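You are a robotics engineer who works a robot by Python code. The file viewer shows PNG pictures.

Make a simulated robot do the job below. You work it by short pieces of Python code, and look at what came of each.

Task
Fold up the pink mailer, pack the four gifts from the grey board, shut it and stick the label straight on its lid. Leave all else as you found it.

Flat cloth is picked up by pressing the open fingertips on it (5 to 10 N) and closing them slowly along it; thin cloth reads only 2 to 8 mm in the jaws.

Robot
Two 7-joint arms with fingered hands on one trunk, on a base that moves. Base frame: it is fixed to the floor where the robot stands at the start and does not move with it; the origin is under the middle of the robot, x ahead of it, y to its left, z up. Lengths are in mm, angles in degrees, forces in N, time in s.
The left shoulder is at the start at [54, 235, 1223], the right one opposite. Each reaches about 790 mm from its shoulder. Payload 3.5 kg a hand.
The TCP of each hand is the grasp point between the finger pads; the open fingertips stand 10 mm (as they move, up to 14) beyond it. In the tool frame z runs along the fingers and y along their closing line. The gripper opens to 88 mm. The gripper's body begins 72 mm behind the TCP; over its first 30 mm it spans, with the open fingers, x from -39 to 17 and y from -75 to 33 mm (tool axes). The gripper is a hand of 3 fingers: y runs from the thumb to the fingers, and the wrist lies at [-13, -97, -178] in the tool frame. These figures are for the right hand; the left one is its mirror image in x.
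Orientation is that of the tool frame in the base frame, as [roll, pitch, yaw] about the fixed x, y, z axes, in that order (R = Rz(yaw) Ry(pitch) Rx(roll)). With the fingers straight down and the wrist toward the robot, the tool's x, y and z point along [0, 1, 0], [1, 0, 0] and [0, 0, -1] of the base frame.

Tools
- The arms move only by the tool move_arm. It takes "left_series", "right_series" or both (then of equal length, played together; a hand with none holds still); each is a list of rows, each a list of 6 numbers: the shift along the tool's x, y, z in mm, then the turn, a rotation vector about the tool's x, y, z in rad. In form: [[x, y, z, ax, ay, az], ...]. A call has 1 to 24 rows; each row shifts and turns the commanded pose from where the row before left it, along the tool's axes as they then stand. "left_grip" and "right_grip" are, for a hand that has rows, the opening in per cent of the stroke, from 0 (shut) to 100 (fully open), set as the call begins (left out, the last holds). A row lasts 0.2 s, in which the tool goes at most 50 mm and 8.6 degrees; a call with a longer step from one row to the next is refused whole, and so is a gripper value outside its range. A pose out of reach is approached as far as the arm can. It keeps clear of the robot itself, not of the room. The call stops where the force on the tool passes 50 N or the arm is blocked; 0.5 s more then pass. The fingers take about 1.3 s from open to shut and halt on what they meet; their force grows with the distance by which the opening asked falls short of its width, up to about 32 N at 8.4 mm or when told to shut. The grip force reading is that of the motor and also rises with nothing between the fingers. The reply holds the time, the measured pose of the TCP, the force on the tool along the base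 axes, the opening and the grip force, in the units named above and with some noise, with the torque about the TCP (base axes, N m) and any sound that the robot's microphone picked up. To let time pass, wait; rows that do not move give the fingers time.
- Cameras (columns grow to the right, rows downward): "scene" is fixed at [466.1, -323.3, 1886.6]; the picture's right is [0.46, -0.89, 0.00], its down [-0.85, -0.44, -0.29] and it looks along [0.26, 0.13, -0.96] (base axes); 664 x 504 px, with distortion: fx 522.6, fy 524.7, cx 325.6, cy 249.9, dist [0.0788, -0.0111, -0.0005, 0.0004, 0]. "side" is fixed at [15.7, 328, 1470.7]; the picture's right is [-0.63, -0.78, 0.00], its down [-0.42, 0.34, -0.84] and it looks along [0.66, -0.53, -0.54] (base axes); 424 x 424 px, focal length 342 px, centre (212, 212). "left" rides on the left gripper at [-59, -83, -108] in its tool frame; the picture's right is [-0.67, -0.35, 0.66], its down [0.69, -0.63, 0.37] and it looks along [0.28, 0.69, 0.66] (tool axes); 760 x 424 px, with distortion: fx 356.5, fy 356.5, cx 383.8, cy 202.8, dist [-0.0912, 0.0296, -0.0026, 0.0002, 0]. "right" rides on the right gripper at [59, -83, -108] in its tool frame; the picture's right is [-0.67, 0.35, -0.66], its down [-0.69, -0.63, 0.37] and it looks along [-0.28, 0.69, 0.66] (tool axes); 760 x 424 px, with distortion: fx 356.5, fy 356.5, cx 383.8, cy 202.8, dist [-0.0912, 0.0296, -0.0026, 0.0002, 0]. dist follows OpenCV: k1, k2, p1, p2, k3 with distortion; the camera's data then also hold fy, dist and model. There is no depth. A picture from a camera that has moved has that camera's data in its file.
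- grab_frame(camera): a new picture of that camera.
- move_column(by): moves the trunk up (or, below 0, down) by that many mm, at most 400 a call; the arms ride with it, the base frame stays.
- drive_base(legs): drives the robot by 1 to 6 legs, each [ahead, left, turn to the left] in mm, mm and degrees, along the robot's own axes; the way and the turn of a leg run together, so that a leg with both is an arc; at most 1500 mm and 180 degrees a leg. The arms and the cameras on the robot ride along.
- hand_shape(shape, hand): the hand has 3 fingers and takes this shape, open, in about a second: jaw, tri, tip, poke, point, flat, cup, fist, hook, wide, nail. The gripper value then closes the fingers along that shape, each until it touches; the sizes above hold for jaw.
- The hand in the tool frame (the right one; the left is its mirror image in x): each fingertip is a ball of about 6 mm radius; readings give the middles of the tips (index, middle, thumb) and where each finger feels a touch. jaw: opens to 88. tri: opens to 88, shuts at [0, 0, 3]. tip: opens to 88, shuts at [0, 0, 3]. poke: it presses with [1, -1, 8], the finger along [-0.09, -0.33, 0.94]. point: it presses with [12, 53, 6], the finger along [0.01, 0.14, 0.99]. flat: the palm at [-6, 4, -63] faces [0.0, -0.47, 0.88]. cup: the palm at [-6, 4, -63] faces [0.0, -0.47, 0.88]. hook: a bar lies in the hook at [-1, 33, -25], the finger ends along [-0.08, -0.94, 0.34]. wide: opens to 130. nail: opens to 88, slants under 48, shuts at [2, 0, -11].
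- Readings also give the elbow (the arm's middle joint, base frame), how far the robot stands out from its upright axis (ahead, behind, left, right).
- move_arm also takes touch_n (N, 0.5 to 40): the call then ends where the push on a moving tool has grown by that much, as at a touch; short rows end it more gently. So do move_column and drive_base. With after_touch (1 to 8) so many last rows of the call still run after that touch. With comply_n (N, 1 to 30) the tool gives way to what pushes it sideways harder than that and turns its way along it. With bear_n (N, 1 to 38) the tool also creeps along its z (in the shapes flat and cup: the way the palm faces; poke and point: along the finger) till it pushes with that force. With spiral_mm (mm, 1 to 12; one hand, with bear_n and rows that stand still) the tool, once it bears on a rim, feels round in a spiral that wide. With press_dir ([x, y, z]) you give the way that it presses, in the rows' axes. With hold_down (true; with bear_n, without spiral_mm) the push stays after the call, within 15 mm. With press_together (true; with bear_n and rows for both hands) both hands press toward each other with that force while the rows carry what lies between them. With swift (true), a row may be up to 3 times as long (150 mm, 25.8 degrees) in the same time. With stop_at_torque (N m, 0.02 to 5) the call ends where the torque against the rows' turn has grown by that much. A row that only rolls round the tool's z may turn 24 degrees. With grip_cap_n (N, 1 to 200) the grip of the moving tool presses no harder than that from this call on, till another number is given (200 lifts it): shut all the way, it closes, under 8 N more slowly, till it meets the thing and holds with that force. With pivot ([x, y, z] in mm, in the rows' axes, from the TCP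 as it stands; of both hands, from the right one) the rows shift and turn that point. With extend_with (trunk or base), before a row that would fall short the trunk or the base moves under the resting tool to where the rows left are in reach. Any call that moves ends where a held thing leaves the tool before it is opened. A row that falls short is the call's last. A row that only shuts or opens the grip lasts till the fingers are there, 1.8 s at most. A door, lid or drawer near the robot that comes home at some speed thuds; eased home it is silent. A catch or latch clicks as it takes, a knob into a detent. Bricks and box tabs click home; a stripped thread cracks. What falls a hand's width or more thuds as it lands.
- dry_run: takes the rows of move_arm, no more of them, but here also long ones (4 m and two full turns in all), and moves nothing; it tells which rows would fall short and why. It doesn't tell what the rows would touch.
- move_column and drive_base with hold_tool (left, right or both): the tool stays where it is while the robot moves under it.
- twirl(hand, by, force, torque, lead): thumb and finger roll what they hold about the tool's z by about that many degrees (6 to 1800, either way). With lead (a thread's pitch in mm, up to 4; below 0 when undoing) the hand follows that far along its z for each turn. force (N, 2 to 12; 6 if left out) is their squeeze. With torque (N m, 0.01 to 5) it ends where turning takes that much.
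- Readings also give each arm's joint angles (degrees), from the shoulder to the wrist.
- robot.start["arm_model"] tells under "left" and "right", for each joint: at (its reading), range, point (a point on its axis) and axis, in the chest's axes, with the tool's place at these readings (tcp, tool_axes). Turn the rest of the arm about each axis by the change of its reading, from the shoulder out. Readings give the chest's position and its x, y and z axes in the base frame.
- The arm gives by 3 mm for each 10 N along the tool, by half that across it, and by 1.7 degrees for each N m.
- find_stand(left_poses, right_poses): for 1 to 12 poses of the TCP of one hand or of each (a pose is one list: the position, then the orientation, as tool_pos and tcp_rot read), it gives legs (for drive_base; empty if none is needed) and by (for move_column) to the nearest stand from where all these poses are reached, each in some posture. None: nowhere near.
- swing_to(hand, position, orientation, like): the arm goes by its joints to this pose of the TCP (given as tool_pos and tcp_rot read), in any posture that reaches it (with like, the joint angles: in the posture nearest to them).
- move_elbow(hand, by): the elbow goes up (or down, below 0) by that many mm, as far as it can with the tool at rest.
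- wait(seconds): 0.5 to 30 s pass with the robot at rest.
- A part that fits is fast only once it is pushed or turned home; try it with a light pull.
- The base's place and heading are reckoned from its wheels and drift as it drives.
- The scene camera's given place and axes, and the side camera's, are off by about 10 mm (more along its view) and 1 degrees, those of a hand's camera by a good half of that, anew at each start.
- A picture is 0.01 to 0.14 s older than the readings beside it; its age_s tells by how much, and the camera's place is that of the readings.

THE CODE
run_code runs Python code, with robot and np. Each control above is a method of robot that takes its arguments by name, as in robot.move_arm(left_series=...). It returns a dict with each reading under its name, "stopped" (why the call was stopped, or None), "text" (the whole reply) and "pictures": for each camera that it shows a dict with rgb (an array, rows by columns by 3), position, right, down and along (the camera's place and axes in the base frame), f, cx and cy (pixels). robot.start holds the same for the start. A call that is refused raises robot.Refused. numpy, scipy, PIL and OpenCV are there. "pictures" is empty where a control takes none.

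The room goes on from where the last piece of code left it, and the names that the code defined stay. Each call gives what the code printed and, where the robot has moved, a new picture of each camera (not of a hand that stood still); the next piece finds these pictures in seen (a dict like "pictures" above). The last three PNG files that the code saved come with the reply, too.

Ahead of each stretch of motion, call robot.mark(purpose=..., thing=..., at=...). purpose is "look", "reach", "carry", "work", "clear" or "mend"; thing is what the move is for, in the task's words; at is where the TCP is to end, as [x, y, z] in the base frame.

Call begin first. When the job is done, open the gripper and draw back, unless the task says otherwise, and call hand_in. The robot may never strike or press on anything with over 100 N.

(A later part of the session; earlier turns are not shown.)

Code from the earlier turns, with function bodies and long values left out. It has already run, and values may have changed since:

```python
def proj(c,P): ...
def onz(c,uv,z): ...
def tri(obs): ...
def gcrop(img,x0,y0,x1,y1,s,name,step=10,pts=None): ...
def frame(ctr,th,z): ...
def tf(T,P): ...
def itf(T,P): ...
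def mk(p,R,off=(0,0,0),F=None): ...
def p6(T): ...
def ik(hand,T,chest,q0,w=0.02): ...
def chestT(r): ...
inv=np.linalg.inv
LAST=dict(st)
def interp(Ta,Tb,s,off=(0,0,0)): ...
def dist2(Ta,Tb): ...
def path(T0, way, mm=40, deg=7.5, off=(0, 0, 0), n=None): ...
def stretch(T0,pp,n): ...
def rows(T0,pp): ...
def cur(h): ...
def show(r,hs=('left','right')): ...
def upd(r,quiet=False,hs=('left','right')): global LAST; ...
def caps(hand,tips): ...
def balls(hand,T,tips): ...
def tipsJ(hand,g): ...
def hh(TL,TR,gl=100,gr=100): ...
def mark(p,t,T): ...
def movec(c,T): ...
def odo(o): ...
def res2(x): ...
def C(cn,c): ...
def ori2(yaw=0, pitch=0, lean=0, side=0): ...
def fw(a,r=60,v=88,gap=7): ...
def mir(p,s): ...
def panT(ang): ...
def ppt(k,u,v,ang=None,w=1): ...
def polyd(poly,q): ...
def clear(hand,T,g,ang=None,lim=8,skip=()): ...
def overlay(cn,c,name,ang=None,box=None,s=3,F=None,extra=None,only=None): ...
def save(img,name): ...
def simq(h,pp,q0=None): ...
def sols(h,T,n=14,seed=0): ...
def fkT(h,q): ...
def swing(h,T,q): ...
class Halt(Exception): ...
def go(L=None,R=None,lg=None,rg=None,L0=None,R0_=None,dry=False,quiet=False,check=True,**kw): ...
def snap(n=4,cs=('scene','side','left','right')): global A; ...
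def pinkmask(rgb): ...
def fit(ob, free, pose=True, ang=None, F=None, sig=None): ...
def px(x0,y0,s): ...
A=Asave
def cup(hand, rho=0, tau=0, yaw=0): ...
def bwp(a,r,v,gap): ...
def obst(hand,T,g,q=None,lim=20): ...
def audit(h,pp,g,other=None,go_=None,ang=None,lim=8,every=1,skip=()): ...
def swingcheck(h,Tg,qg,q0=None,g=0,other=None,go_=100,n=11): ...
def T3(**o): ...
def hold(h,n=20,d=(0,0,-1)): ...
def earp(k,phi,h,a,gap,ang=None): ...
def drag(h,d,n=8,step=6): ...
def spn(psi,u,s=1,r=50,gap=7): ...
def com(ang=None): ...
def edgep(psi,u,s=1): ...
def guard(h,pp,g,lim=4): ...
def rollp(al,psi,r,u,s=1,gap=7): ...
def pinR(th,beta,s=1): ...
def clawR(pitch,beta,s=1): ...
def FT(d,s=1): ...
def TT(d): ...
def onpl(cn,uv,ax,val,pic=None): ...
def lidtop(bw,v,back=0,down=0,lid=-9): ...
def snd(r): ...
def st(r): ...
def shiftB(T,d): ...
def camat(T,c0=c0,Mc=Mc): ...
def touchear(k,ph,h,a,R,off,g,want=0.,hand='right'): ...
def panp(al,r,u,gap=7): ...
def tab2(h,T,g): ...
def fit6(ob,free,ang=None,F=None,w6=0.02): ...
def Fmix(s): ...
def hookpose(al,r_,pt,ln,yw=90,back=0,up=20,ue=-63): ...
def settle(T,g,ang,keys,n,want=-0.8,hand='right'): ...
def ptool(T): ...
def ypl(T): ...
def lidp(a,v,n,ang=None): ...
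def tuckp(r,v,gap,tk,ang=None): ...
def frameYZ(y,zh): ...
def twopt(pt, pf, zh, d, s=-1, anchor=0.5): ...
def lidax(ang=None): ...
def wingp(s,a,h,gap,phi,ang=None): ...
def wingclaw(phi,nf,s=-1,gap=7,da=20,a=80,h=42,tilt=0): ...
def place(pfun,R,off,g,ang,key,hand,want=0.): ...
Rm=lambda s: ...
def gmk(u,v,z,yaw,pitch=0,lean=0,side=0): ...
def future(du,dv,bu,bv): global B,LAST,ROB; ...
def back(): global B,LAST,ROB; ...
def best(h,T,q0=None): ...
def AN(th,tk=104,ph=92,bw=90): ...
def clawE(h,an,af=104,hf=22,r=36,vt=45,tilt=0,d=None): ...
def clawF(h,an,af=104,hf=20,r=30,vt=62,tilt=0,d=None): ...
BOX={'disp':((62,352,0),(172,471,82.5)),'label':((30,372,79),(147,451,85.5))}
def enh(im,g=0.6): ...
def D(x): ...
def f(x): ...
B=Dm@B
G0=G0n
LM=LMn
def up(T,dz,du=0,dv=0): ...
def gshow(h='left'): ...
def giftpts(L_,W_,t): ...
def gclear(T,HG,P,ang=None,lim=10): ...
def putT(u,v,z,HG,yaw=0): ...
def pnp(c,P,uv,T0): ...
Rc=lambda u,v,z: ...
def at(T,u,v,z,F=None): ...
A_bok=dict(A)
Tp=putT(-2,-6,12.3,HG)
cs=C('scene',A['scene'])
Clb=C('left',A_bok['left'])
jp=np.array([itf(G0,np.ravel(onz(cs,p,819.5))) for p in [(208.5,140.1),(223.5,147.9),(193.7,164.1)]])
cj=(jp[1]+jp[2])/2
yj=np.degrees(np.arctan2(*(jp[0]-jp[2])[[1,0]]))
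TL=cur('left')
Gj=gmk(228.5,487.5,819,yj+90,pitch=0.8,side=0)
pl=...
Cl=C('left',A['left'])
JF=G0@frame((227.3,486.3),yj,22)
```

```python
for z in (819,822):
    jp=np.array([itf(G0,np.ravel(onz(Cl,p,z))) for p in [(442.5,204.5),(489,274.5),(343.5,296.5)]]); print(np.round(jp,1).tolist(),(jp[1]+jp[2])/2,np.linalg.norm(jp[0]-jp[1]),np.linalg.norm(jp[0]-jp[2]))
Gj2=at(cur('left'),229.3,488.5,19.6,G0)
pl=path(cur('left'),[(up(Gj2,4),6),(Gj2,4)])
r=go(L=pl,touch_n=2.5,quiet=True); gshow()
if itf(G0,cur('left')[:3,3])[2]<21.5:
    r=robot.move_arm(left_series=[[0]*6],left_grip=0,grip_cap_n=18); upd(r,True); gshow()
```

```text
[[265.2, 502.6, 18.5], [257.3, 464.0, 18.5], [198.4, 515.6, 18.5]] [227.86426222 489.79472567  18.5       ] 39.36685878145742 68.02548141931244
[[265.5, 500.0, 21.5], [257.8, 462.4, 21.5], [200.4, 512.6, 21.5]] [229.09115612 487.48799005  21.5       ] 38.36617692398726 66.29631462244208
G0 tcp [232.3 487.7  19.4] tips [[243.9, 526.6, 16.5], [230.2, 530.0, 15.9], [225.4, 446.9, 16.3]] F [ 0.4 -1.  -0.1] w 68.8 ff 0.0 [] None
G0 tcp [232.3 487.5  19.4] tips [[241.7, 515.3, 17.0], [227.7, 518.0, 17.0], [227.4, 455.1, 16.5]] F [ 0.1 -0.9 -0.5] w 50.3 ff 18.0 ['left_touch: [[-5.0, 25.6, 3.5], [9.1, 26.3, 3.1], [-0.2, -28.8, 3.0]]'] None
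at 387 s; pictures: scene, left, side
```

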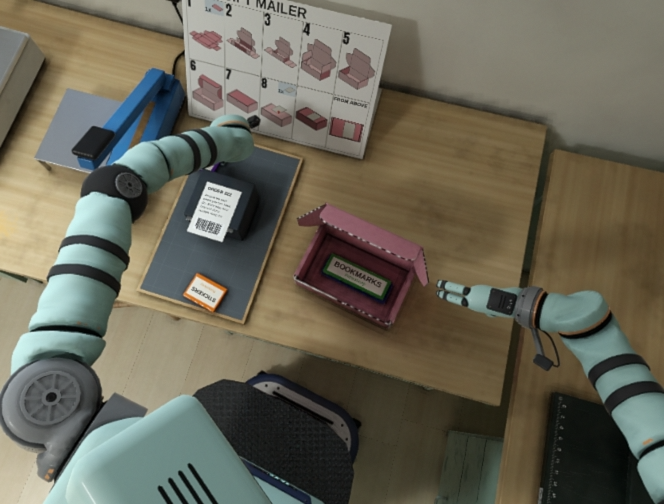

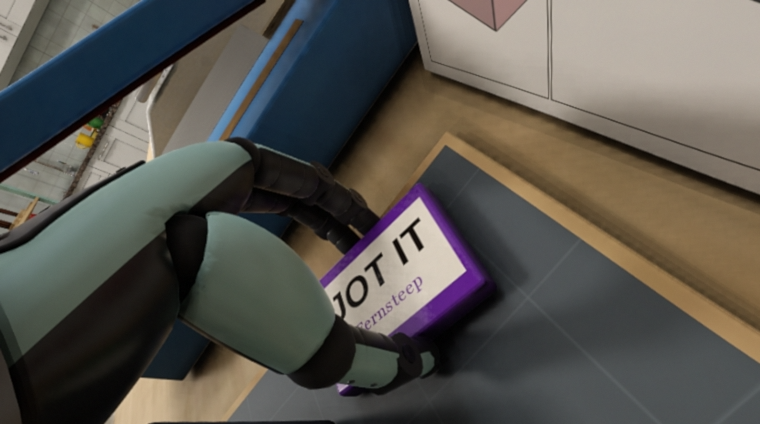

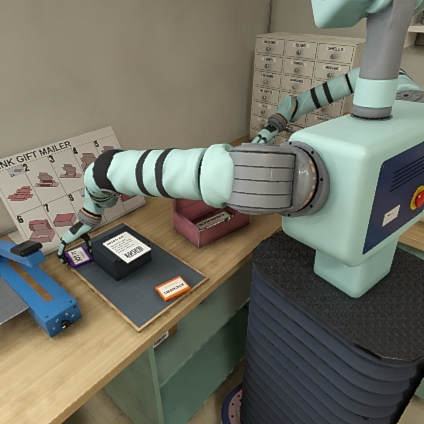

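```python
TL=cur('left'); GF=G0@frame((228.7,487.3),yj+90,7.0); HG=inv(TL)@GF; Pg=giftpts(76,53,14)
Tp=putT(-1,-44,23,HG)
pl=path(TL,[(up(TL,8),8),(up(TL,48,0,-2),42),(up(TL,92,-8,-8),47),(at(interp(TL,Tp,0.3),45,325,128),49),(at(interp(TL,Tp,0.65),-38,210,126),49),(at(interp(TL,Tp,0.85),-58,120,122),49),(at(Tp,-44,20,120),52),(at(Tp,-26,-30,110),49),(at(Tp,-10,-43,82),36),(shiftB(Tp,(0,0,9)),22)],49,8.5)
pl=path(TL,pl,49.5,8.5)
print(len(pl))
for i,(T,q) in enumerate(zip(pl,simq('left',pl))): print(i,np.round(itf(B,T[:3,3])),clear('left',T,60,lim=12),obst('left',T,60,q[0],14),gclear(T,HG,Pg,lim=15),hh(T,cur('right'),60,60)[0],q[0])
```

```text
23
0 [105. 413.  27.] [] [] [('disp', 15)] 430 [78, 42, -113, 50, 102, -82, 149]
1 [105. 411.  67.] [] [] [('disp', 15)] 429 [83, 47, -113, 57, 104, -86, 152]
2 [ 98. 403. 111.] [] [] [] 422 [89, 51, -114, 67, 107, -91, 156]
3 [ 85. 384. 116.] [] [] [] 401 [92, 55, -114, 77, 102, -90, 157]
4 [ 72. 364. 120.] [] [] [] 382 [93, 57, -115, 86, 97, -89, 158]
5 [ 58. 345. 124.] [] [] [] 366 [94, 59, -115, 94, 93, -89, 159]
6 [ 45. 325. 128.] [] [] [] 343 [96, 60, -115, 100, 89, -89, 159]
7 [ 24. 296. 127.] [] [] [] 309 [96, 61, -115, 108, 84, -89, 160]
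8 [  4. 267. 127.] [] [] [] 280 [97, 60, -115, 115, 80, -90, 161]
9 [-17. 239. 126.] [] [] [] 258 [97, 59, -115, 121, 76, -91, 162]
10 [-38. 210. 126.] [] [] [] 242 [97, 57, -115, 126, 72, -92, 162]
11 [-45. 180. 125.] [] [] [] 222 [97, 53, -114, 127, 71, -93, 162]
12 [-51. 150. 123.] [] [] [] 206 [97, 50, -113, 128, 70, -93, 160]
13 [-58. 120. 122.] [] [] [] 192 [97, 46, -112, 128, 69, -92, 158]
14 [-54.  95. 121.] [] [] [] 175 [97, 42, -111, 125, 69, -91, 156]
15 [-51.  70. 121.] [] [] [] 159 [97, 39, -109, 122, 69, -90, 153]
16 [-47.  45. 120.] [] [] [] 144 [97, 35, -108, 119, 69, -89, 150]
17 [-44.  20. 120.] [] [] [] 129 [98, 32, -107, 116, 69, -87, 146]
18 [-35.  -5. 115.] [] [] [] 106 [97, 27, -106, 110, 70, -86, 144]
19 [-26. -30. 110.] [] [] [] 84 [97, 23, -105, 104, 71, -85, 142]
20 [-10. -43.  82.] [] [] [] 71 [94, 19, -105, 96, 69, -82, 139]
21 [ -5. -45.  63.] [] [] [] 70 [91, 17, -106, 93, 66, -80, 138]
22 [ -0. -48.  44.] [('lid', 'midP', 11.1)] [] [] 73 [89, 15, -107, 89, 64, -78, 137]
at 387 s; pictures: none, as the robot has not moved
```

```python
guard('left',pl,60)
mark('carry','gift: jot it notebook',Tp)
r=go(L=pl)
pl=path(cur('left'),[(shiftB(Tp,(0,0,3)),6),(shiftB(Tp,(0,0,-5)),2.5)])
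r=go(L=pl,touch_n=3)
```

```text
t 392.6 stopped None
left tcpB [ -3.7 -48.3  44.6] F [-0.1  0.  -0.3] w 45.3 ff 17.6 tipsB [[25.4, -53.0, 42.3], [25.7, -38.7, 42.3], [-36.5, -48.2, 42.5]] q [91.0, 16.0, -108.0, 91.0, 65.0, -78.0, 139.0] elb [636.0, -64.0, 1191.0]
  > left_touch: [[-4.8, 25.2, 3.5], [10.1, 26.5, 3.2], [-0.9, -29.1, 1.9]]
  > left joints allow a turn about the tool's z of: [150.0, -50.0]
t 394.3 stopped stopped in row 6 (left hand): the force on the tool changed by as much as was asked; the commanded pose now lies on the row's line, as far along as the tool got
left tcpB [  2.1 -47.9  33.7] F [0.  0.4 0.2] w 45.3 ff 18.1 tipsB [[31.2, -52.7, 31.4], [31.5, -38.4, 31.4], [-30.7, -47.8, 31.6]] q [90.0, 15.0, -109.0, 89.0, 63.0, -77.0, 138.0] elb [637.0, -63.0, 1181.0]
  > left_touch: [[-5.1, 26.8, 2.7], [10.1, 25.3, 3.3], [-0.2, -28.9, 1.9]]
  > left joints allow a turn about the tool's z of: [140.0, -50.0]
  > stopped in row 6 (left hand): the force on the tool changed by as much as was asked; the commanded pose now lies on the row's line, as far along as the tool got
at 394 s; pictures: scene, left, side
```

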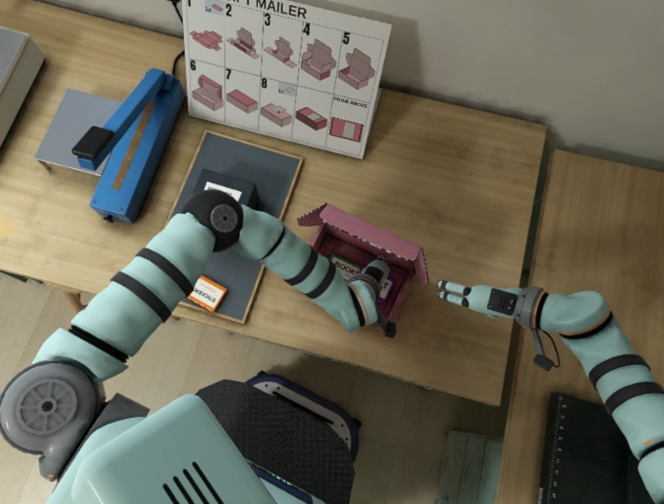

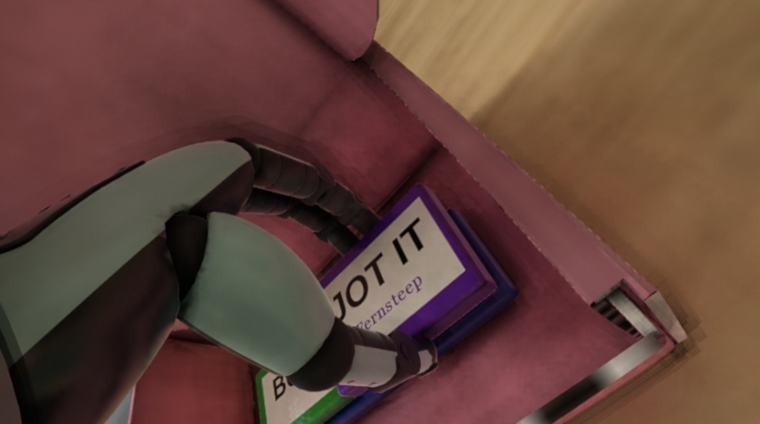

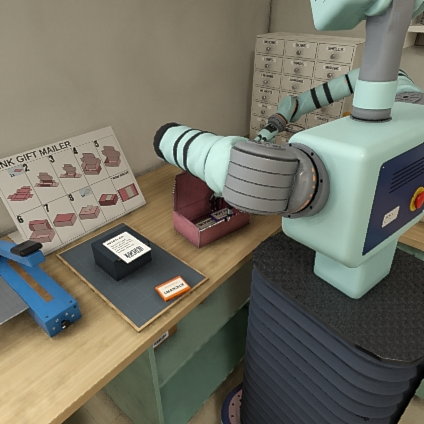

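```python
Gs=gmk(-65.5,390.6,818.9,-11.7,pitch=0.5,side=0)
TL=cur('left')
def mkpath():
    return [TL]+path(TL,[(shiftB(TL,(-1,0,3)),5),(shiftB(TL,(-3,0,17)),15),(at(TL,-12,-40,80),45),(at(interp(TL,Gs,0.05),-34,-5,108),49),(at(interp(TL,Gs,0.3),-62,110,112),49),(at(interp(TL,Gs,0.7),-110,200,85),49),(up(Gs,36,4,-8),49.5),(up(Gs,15),22)],49,8.5)
pl=mkpath(); audit('left',pl+[Gs],78,lim=10)
go(L=pl+[Gs],dry=True)
```

```text
0 [2, -48, 34] [('bw', 'midP', 6.6), ('lid', 'midP', 7.1)] []  [90, 15, -109, 88, 64, -76, 137] 0.0 [-113, 196, 379]
1 [1, -48, 37] [('bw', 'midP', 7.5), ('lid', 'midP', 7.5)] []  [90, 15, -108, 88, 64, -76, 137] 0.0 [-113, 197, 381]
2 [-1, -48, 51] [('lid', 'midP', 8.0)] []  [92, 16, -108, 90, 66, -78, 138] 0.0 [-111, 199, 392]
3 [-12, -40, 80] [] []  [95, 19, -107, 98, 69, -81, 140] 0.0 [-108, 210, 417]
4 [-23, -22, 94] [] []  [97, 23, -107, 104, 69, -83, 143] 0.0 [-108, 227, 432]
5 [-34, -5, 108] [] []  [99, 27, -107, 110, 69, -84, 145] 0.0 [-108, 243, 446]
6 [-43, 33, 109] [] []  [98, 34, -109, 117, 66, -84, 146] 0.0 [-112, 278, 452]
7 [-53, 72, 111] [] []  [97, 40, -112, 124, 61, -84, 147] 0.0 [-121, 314, 458]
8 [-62, 110, 112] [] []  [96, 48, -114, 129, 56, -83, 146] 0.0 [-135, 350, 462]
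9 [-78, 140, 103] [] []  [94, 53, -117, 133, 50, -82, 146] 0.0 [-148, 378, 457]
10 [-94, 170, 94] [] []  [92, 58, -120, 137, 44, -82, 146] 0.0 [-164, 406, 452]
11 [-110, 200, 85] [] []  [89, 64, -123, 139, 36, -80, 144] 0.0 [-185, 432, 448]
12 [-138, 230, 70] [] []  [84, 69, -128, 142, 26, -79, 145] 0.0 [-210, 457, 438]
13 [-167, 259, 54] [] []  [80, 75, -132, 143, 15, -77, 145] 0.0 [-237, 480, 431]
14 [-170, 263, 44] [] []  [78, 74, -132, 141, 13, -77, 146] 0.0 [-237, 480, 424]
15 [-172, 266, 33] [] []  [76, 73, -133, 139, 11, -77, 147] 0.0 [-237, 480, 416]
16 [-172, 266, 18] [('table', 'thD', 8.5)] []  [74, 71, -132, 137, 10, -77, 148] 0.0 [-232, 476, 404]
every row is in reach
left fingertips at the last pose, as now bent (base frame): [[604.0, -1.0, 814.0], [605.0, 13.0, 814.0], [542.0, 5.0, 815.0]]
at 394 s; pictures: scene, side
```

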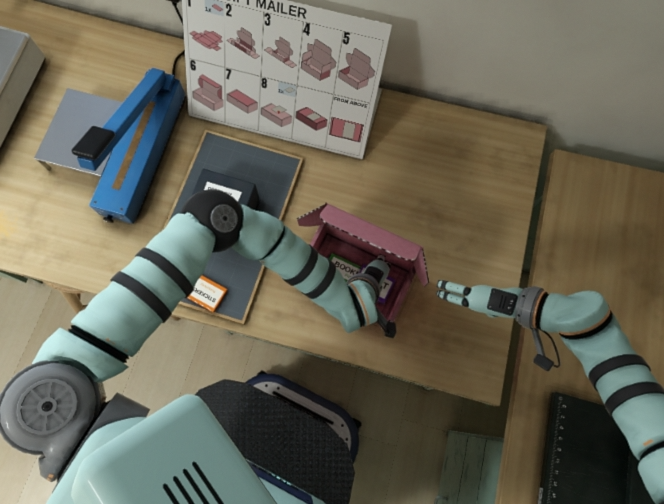

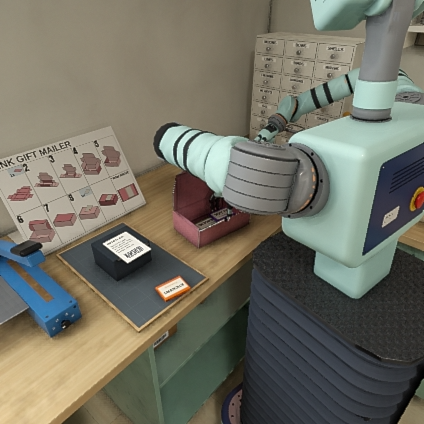

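```python
guard('left',pl,76)
mark('reach','gift: stickers',Gs)
r=go(L=pl,lg=76,quiet=True); gshow()
snap(3); Cl=C('left',A['left'])
gcrop(A['left']['rgb'],200,60,700,424,3,'a.png',pts=proj(Cl,np.array([LM[k] for k in ('stiBR','stiFR','stiFL','stiBL')])))
gcrop(A['scene']['rgb'],280,190,440,340,6,'b.png')
```

```text
G0 tcp [-68.7 392.1  31.6] tips [[-31.4, 378.5, 28.5], [-27.2, 393.8, 29.5], [-108.0, 400.7, 29.3]] F [-0.2 -1.  -0.1] w 66.4 ff 0.0 [] None
at 399 s; pictures: scene, left, side, a.png, b.png
```

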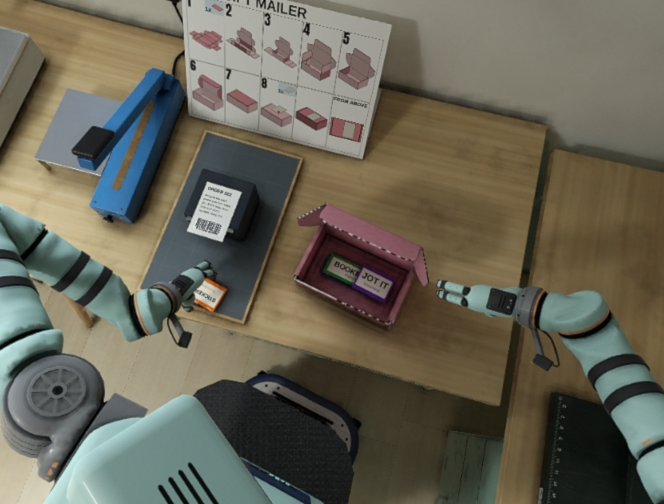

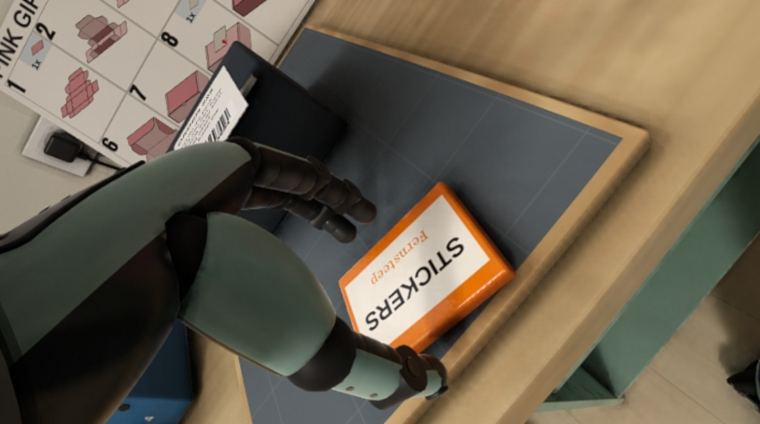

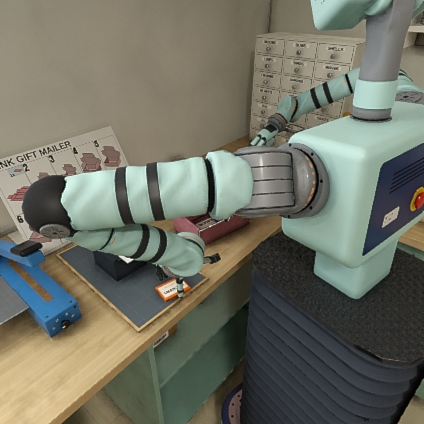

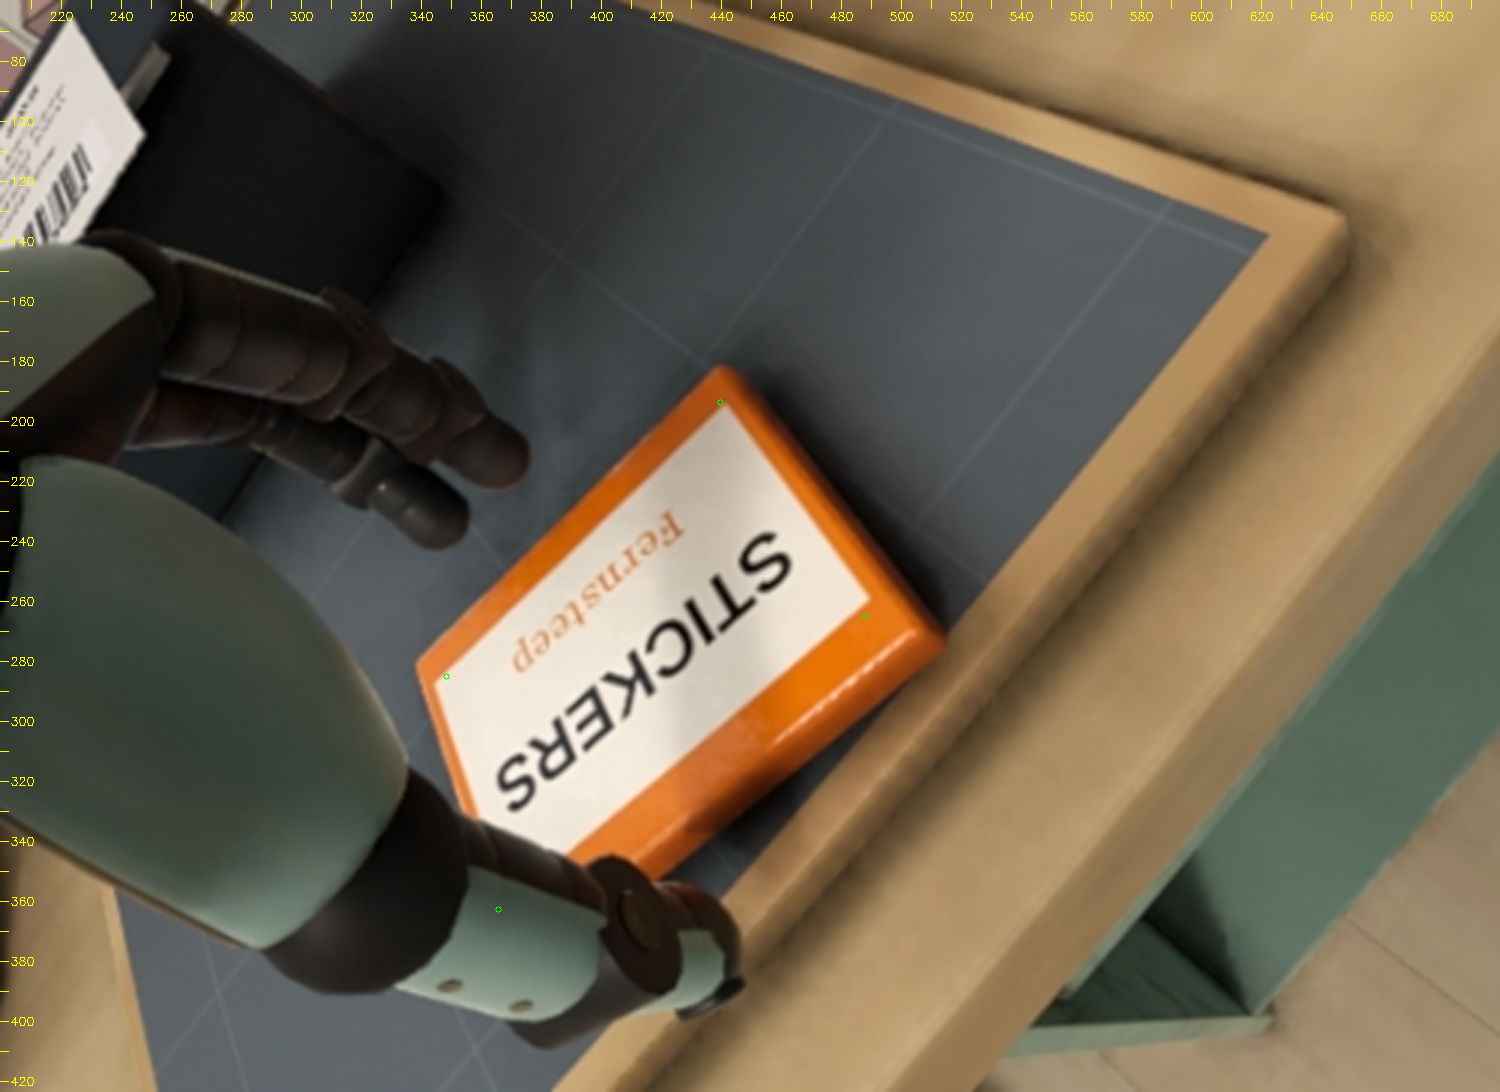

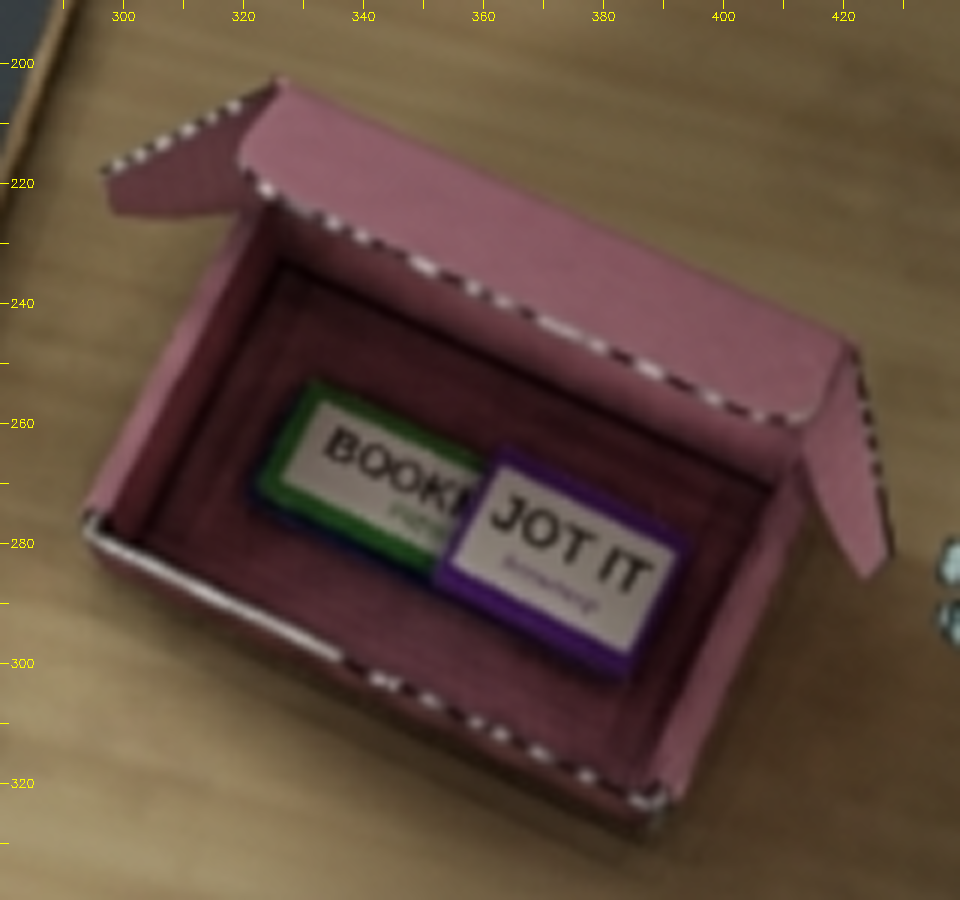

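```python
jp=np.array([itf(G0,np.ravel(onz(Cl,p,817.5))) for p in [(441,194),(489,259),(344,286)]]); print(np.round(jp,1).tolist(),(jp[1]+jp[2])/2)
L0=pl[-1]
pl=path(L0,[(up(Gs,4.5),6),(up(Gs,0.8),4)])
r=go(L=pl,L0=L0,touch_n=2.5,quiet=True); gshow()
if 18.2<itf(G0,cur('left')[:3,3])[2]<20.3:
    r=robot.move_arm(left_series=[[0]*6],left_grip=0,grip_cap_n=18); upd(r,True); gshow()
```

```text
[[-53.1, 353.3, 17.0], [-92.0, 361.6, 17.0], [-38.2, 419.3, 17.0]] [-65.09618416 390.44732443  17.        ]
G0 tcp [-69.  391.6  18. ] tips [[-31.7, 377.9, 14.9], [-27.5, 393.3, 15.9], [-108.3, 400.2, 15.7]] F [-0.1  0.6  0.8] w 66.3 ff 0.0 ['left_touch: [-, [7.0, 39.7, 10.5], -]'] None
at 400 s; pictures: scene, left, side
```

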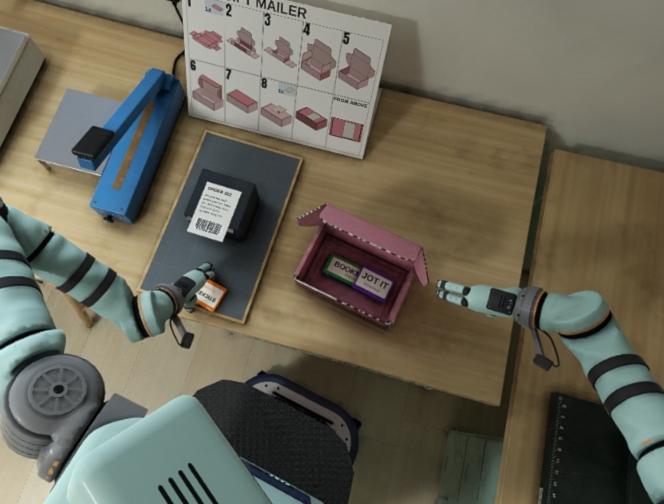

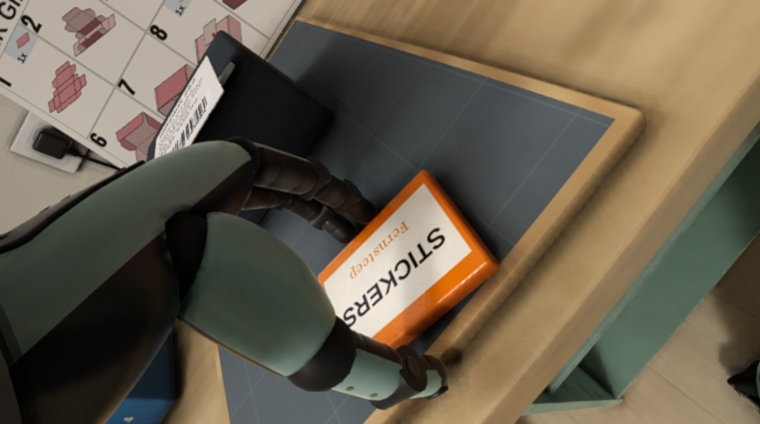

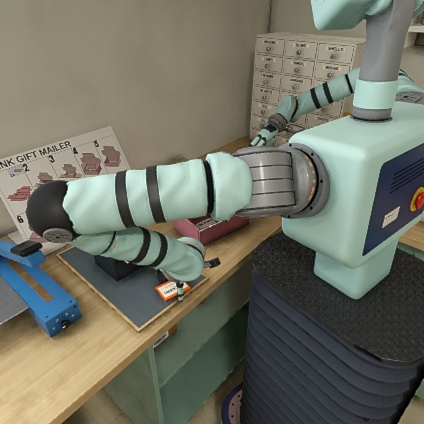

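```python
TL=cur('left'); T1=up(TL,1.3,2.5,-0.5)
r=go(L=[T1]*6,lg=0,quiet=True,grip_cap_n=18); gshow()
```

```text
G0 tcp [-66.2 391.2  19.8] tips [[-38.9, 379.5, 16.9], [-34.5, 395.4, 16.8], [-96.9, 397.4, 17.4]] F [0.1 0.8 1.7] w 46.6 ff 17.4 ['left_touch: [[-4.7, 26.2, 2.9], [8.5, 27.0, 2.8], [0.1, -28.2, 2.5]]'] None
at 401 s; pictures: scene, left, side
```

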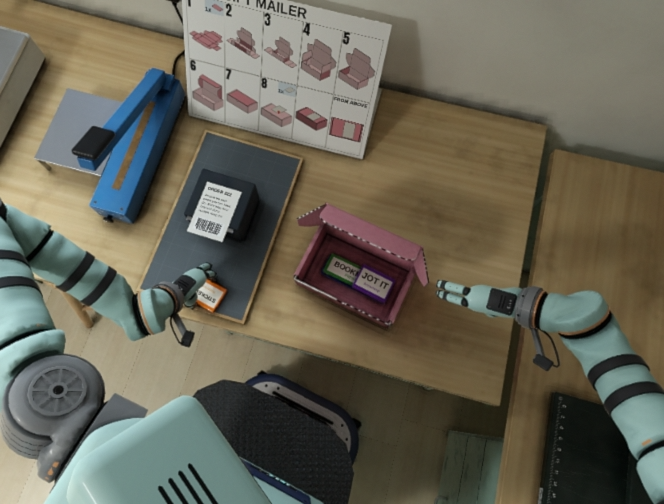

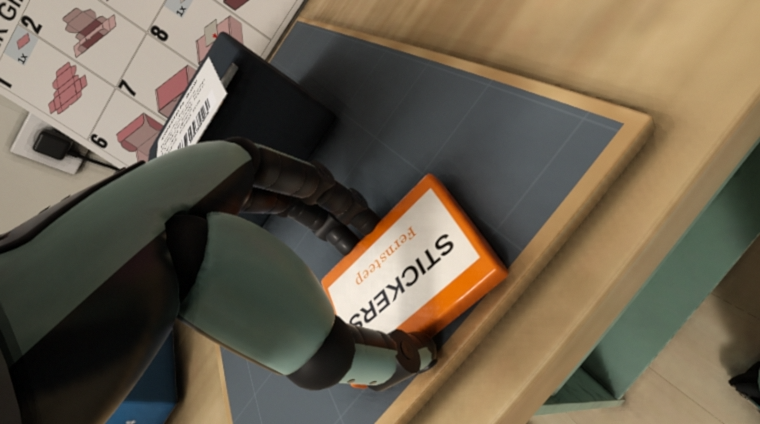

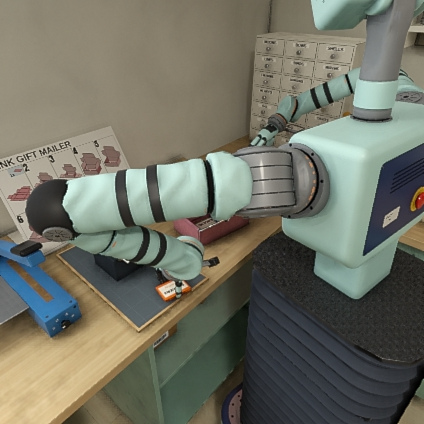

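```python
print([np.round(onpl('scene',p,2,35),1).tolist() for p in [(362.3,263.3),(351.5,284.5),(394,278.5),(384,300.5)]],[np.round(onpl('scene',p,2,21),1).tolist() for p in [(331.5,252.3),(322,271)]])
TL=cur('left'); GF=G0@frame((-66.3,390.6),-12,7.0); HG=inv(TL)@GF; Pg=giftpts(77,54,11); GB={}
Tp=putT(-2,38,21.3,HG)
pl=path(TL,[(up(TL,8),8),(up(TL,30,6,-8),25),(at(interp(TL,Tp,0.3),-112,200,88),45),(at(interp(TL,Tp,0.7),-72,140,112),45),(at(Tp,-42,70,114),45),(at(Tp,-22,42,102),40),(at(Tp,-9,38,78),30),(shiftB(Tp,(0,0,10)),20)],49,8.5)
print(len(pl))
for i,(T,q) in enumerate(zip(pl,simq('left',pl))): print(i,np.round(itf(B,T[:3,3])),clear('left',T,60,lim=12),obst('left',T,60,q[0],14),gclear(T,HG,Pg,lim=20),q[0])
```

```text
[[24.7, -5.0, 35.0], [-26.3, -4.3, 35.0], [24.6, -77.7, 35.0], [-26.8, -78.3, 35.0]] [[21.4, 64.9, 21.0], [-24.5, 64.8, 21.0]]
12
0 [-173.  267.   28.] [] [] [] [67, 76, -122, 139, 11, -75, 139]
1 [-166.  260.   50.] [] [] [] [71, 78, -121, 142, 16, -75, 137]
2 [-139.  230.   69.] [] [] [] [76, 73, -118, 141, 28, -79, 138]
3 [-112.  200.   88.] [] [] [] [81, 68, -114, 140, 38, -81, 138]
4 [-92. 170. 100.] [] [] [] [85, 62, -111, 137, 47, -84, 139]
5 [-72. 140. 112.] [] [] [] [88, 56, -108, 133, 54, -85, 139]
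6 [-57. 105. 113.] [] [] [] [90, 49, -106, 127, 59, -86, 141]
7 [-42.  70. 114.] [] [] [] [91, 43, -104, 121, 63, -87, 141]
8 [-22.  42. 102.] [] [] [] [90, 37, -103, 113, 64, -85, 138]
9 [-9. 38. 78.] [] [] [] [88, 34, -104, 108, 61, -82, 136]
10 [-6. 38. 61.] [] [] [] [86, 33, -104, 105, 58, -80, 135]
11 [-2. 39. 44.] [] [] [] [84, 32, -105, 102, 56, -79, 135]
at 401 s; pictures: none, as the robot has not moved
```

```python
Tp=putT(-2,39.5,21.3,HG)
pl=path(TL,[(up(TL,8),8),(up(TL,30,6,-8),25),(at(interp(TL,Tp,0.3),-112,200,88),45),(at(interp(TL,Tp,0.7),-72,140,112),45),(at(Tp,-42,72,114),45),(at(Tp,-22,44,102),40),(at(Tp,-9,40,78),30),(shiftB(Tp,(0,0,17)),20)],49,8.5)
mark('carry','gift: stickers',Tp)
r=go(L=pl); L0=pl[-1]
pl=path(L0,[(shiftB(Tp,(0,0,3)),6),(shiftB(Tp,(0,0,-5)),2.5)])
r=go(L=pl,L0=L0,touch_n=3)
```

```text
t 404.3 stopped None
left tcpB [-1.  40.8 50.1] F [ 0.3 -0.4 -0.2] w 43.5 ff 18.0 tipsB [[26.7, 35.0, 47.5], [29.0, 49.6, 47.4], [-31.0, 40.9, 47.4]] q [84.0, 33.0, -104.0, 104.0, 56.0, -80.0, 135.0] elb [629.0, 34.0, 1184.0]
  > left_touch: [[-5.6, 26.1, 3.8], [9.6, 26.1, 4.0], [-0.4, -26.1, 3.1]]
  > left joints allow a turn about the tool's z of: [260.0, -40.0]
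t 405.7 stopped stopped in row 5 (left hand): the force on the tool changed by as much as was asked; the commanded pose now lies on the row's line, as far along as the tool got
left tcpB [ 0.2 39.5 38.2] F [0.9 0.7 0.5] w 44.1 ff 17.8 tipsB [[27.9, 33.7, 35.7], [29.0, 48.2, 35.2], [-30.2, 39.7, 35.0]] q [83.0, 32.0, -105.0, 102.0, 55.0, -79.0, 135.0] elb [629.0, 32.0, 1172.0]
  > left_touch: [[-5.7, 26.3, 4.3], [8.4, 26.2, 4.6], [-0.6, -27.2, 3.2]]
  > left joints allow a turn about the tool's z of: [270.0, -40.0]
  > stopped in row 5 (left hand): the force on the tool changed by as much as was asked; the commanded pose now lies on the row's line, as far along as the tool got
at 406 s; pictures: scene, left, side
```

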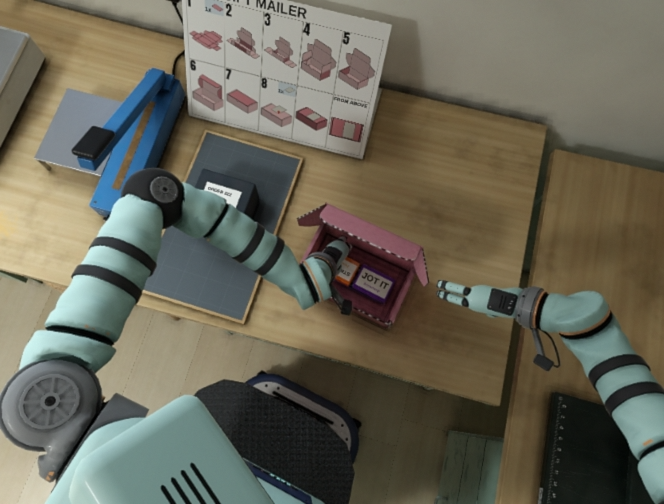

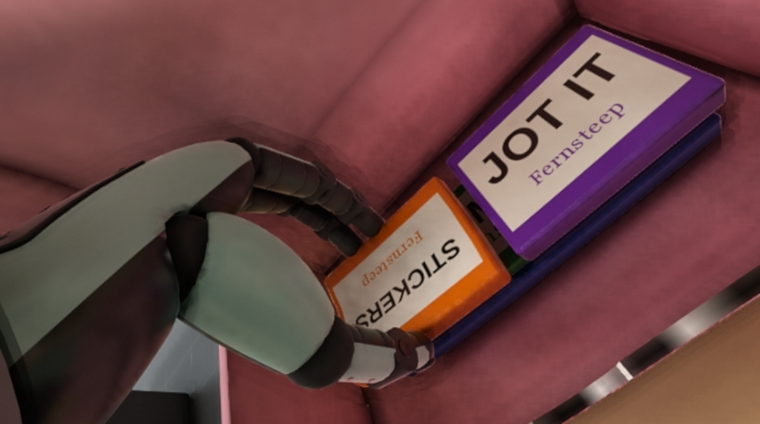

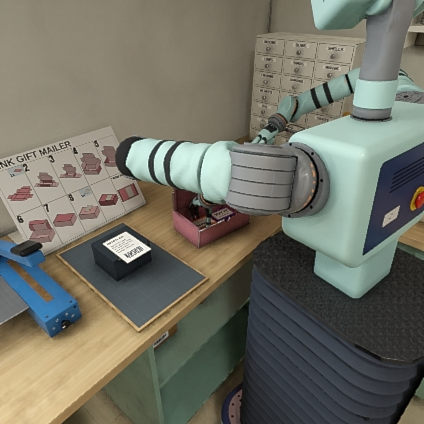

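```python
def tipsR(h,g):
    s=1 if h=='right' else -1; y=6.8+0.433*g
    return np.array([[5*s,y-0.3,3],[-9*s,y-0.3,3],[0,-y-0.3,2.7]])
def fgaps(h,T,g,an,key='tuck'):
    q=itf(B@panT(an)[key],tf(T,tipsR(h,g)[:2])); return (1-q[:,2])-7,q
def claw(h,an,g,tilt=0,af=98,hf=18,r=32,fgap=0,tgap=0,top=None):
    s=1 if h=='left' else -1; tp=tipsR(h,g); d=tp[0,1]-tp[2,1]
    pt=wingp(s,af,hf,7+tgap,an['wL' if s>0 else 'wR'],an); dd,nn=lidax(an); gap=7+fgap
    for it in range(6):
        pf=tuckp(r,0,gap,an['tuck'],an) if top is None else lidp(top,0,-gap,an)
        dv=np.sqrt(max(d*d-(pf[0]-pt[0])**2-(pf[2]-pt[2])**2,25)); pf[1]=pt[1]-s*dv
        y=(pf-pt)/np.linalg.norm(pf-pt); z=np.cross(y,nn); z*=-np.sign(z@dd); z/=np.linalg.norm(z); x=np.cross(y,z); x*=np.sign(x@nn)
        R=frameYZ(y,z*np.cos(np.radians(tilt))+x*np.sin(np.radians(tilt))); T=mk(pt,R,tp[2])
        c,q=fgaps(h,T,g,an,'tuck' if top is None else 'lid'); gap+=fgap-c.min()
    return T
def rep(h,T,g,an,q=None,lim=3):
    c,qq=fgaps(h,T,g,an); 
    return (np.round(itf(B,T[:3,3])).astype(int).tolist(),ypl(T).round().tolist(),'r',np.round(qq[:,0]-264).tolist(),'v',round(qq[0,1]),'gap',np.round(c,1).tolist(),clear(h,T,tipsR(h,g),an,lim=lim),obst(h,T,g,q,25))
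gC=60
SEQ=[(84,42,48,0,10,8),(84,42,70,0,8,0),(84,42,94,0,4,0),(84,60,94,0,0,0),(84,80,94,0,0,0),(84,104,94,0,0,0),(70,104,94,4,0,0),(55,104,94,12,0,0),(40,104,94,20,0,0),(28,104,94,26,0,0),(20,104,94,30,0,0)]
for h in ('left','right'):
    q=np.array(LAST[h+'_joint angles']); T0=cur(h)
    for th,tk,ph,tilt,fg,tg in SEQ:
        an=AN(th,tk,ph); T=claw(h,an,gC,tilt,fgap=fg,tgap=tg)
        qq=simq(h,path(T0,[T],60,12),q)[-1]; q=qq[0]; T0=T
        print(h[0],th,tk,ph,*rep(h,T,gC,an,q),q)
```

```text
l 84 42 48 [49, 121, 200] [-90.0, 86.0, 6.0] r [32.0, 22.0] v 116 gap [9.9, 20.4] [] [('disp', 'wrist', -5), ('label', 'wrist', 5)] [59, 62, -89, 108, -90, -55, 171]
l 84 42 70 [42, 111, 199] [90.0, -94.0, 179.0] r [34.0, 23.0] v 105 gap [7.9, 17.1] [('wL', 'thD', -1.5)] [('disp', 'wrist', -9), ('label', 'wrist', -9)] [48, 60, -73, 111, -90, -41, 171]
l 84 42 94 [38, 100, 199] [-89.0, 79.0, -1.0] r [36.0, 25.0] v 90 gap [4.0, 13.3] [('wL', 'thD', -1.5)] [('disp', 'wrist', 13), ('label', 'wrist', 10)] [54, 62, -79, 111, -90, -40, 171]
l 84 60 94 [33, 88, 194] [-92.0, 57.0, 9.0] r [36.0, 24.0] v 68 gap [0.0, 7.7] [('tuck', 'idxD', -0.5), ('wL', 'thD', -1.5)] [] [85, 61, -114, 109, -90, -46, 171]
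l 84 80 94 [30, 82, 189] [263.0, 44.0, 13.0] r [37.0, 23.0] v 57 gap [-0.0, 4.1] [('tuck', 'idxD', -0.5), ('wL', 'thD', -1.5)] [] [100, 56, -130, 108, -90, -44, 171]
l 84 104 94 [29, 76, 183] [259.0, 30.0, 12.0] r [37.0, 23.0] v 48 gap [1.8, 0.0] [('tuck', 'midD', -0.5), ('wL', 'thD', -1.5)] [] [110, 51, -137, 108, -90, -35, 171]
l 70 104 94 [3, 76, 170] [257.0, 29.0, 23.0] r [37.0, 23.0] v 49 gap [2.6, 0.0] [('tuck', 'midD', -0.5), ('wL', 'thD', -1.5)] [] [114, 46, -146, 108, -91, -46, 171]
l 55 104 94 [-21, 77, 151] [253.0, 28.0, 31.0] r [37.0, 24.0] v 50 gap [4.1, 0.0] [('tuck', 'midD', -0.5), ('wL', 'thD', -1.5)] [] [112, 45, -146, 107, -100, -46, 171]
l 40 104 94 [-39, 77, 126] [249.0, 27.0, 39.0] r [36.0, 25.0] v 50 gap [5.5, 0.0] [('tuck', 'midD', -0.5), ('wL', 'thD', -1.5)] [] [111, 44, -146, 107, -103, -42, 165]
l 28 104 94 [-49, 77, 103] [246.0, 25.0, 45.0] r [36.0, 25.0] v 51 gap [6.5, 0.0] [('tuck', 'midD', -0.5), ('wL', 'thD', -1.5)] [] [107, 44, -143, 110, -95, -34, 143]
l 20 104 94 [-52, 77, 87] [244.0, 24.0, 50.0] r [36.0, 26.0] v 52 gap [7.1, 0.0] [('fw', 'idxD', 2.8), ('tuck', 'midD', -0.5), ('wL', 'thD', -1.5)] [] [104, 44, -142, 112, -85, -31, 126]
r 84 42 48 [49, -121, 200] [90.0, 86.0, 6.0] r [32.0, 22.0] v -116 gap [9.9, 20.4] [] [] [59, 34, -80, 39, -11, 122, 7]
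r 84 42 70 [42, -111, 199] [90.0, 86.0, -1.0] r [34.0, 23.0] v -105 gap [7.9, 17.1] [('wR', 'thD', -1.5)] [] [58, 38, -81, 49, -1, 110, 15]
r 84 42 94 [38, -100, 199] [89.0, 79.0, -1.0] r [36.0, 25.0] v -90 gap [4.0, 13.3] [('wR', 'thD', -1.5)] [] [59, 43, -83, 58, 2, 98, 18]
r 84 60 94 [33, -88, 194] [92.0, 57.0, 9.0] r [36.0, 24.0] v -68 gap [0.0, 7.7] [('tuck', 'idxD', -0.5), ('wR', 'thD', -1.5)] [] [69, 52, -89, 72, -2, 76, 24]
r 84 80 94 [30, -82, 189] [97.0, 44.0, 13.0] r [37.0, 23.0] v -57 gap [-0.0, 4.1] [('tuck', 'idxD', -0.5), ('wR', 'thD', -1.5)] [] [77, 54, -95, 78, -7, 65, 31]
r 84 104 94 [29, -76, 183] [101.0, 30.0, 12.0] r [37.0, 23.0] v -48 gap [1.8, 0.0] [('tuck', 'midD', -0.5), ('wR', 'thD', -1.5)] [] [88, 54, -104, 83, -12, 54, 44]
r 70 104 94 [3, -76, 170] [103.0, 29.0, 23.0] r [37.0, 23.0] v -49 gap [2.6, 0.0] [('tuck', 'midD', -0.5), ('wR', 'thD', -1.5)] [] [85, 59, -101, 95, -12, 41, 38]
r 55 104 94 [-21, -77, 151] [107.0, 28.0, 31.0] r [37.0, 24.0] v -50 gap [4.1, 0.0] [('tuck', 'midD', -0.5), ('wR', 'thD', -1.5)] [] [83, 61, -102, 102, -15, 32, 34]
r 40 104 94 [-39, -77, 126] [111.0, 27.0, 39.0] r [36.0, 25.0] v -50 gap [5.5, 0.0] [('tuck', 'midD', -0.5), ('wR', 'thD', -1.5)] [] [82, 61, -104, 108, -18, 22, 32]
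r 28 104 94 [-49, -77, 103] [114.0, 25.0, 45.0] r [36.0, 25.0] v -51 gap [6.5, 0.0] [('tuck', 'midD', -0.5), ('wR', 'thD', -1.5)] [] [81, 60, -106, 111, -21, 12, 30]
r 20 104 94 [-52, -77, 87] [116.0, 24.0, 50.0] r [36.0, 26.0] v -52 gap [7.1, 0.0] [('fw', 'idxD', 2.8), ('tuck', 'midD', -0.5), ('wR', 'thD', -1.5)] [] [80, 59, -108, 113, -22, 5, 29]
at 406 s; pictures: none, as the robot has not moved
```

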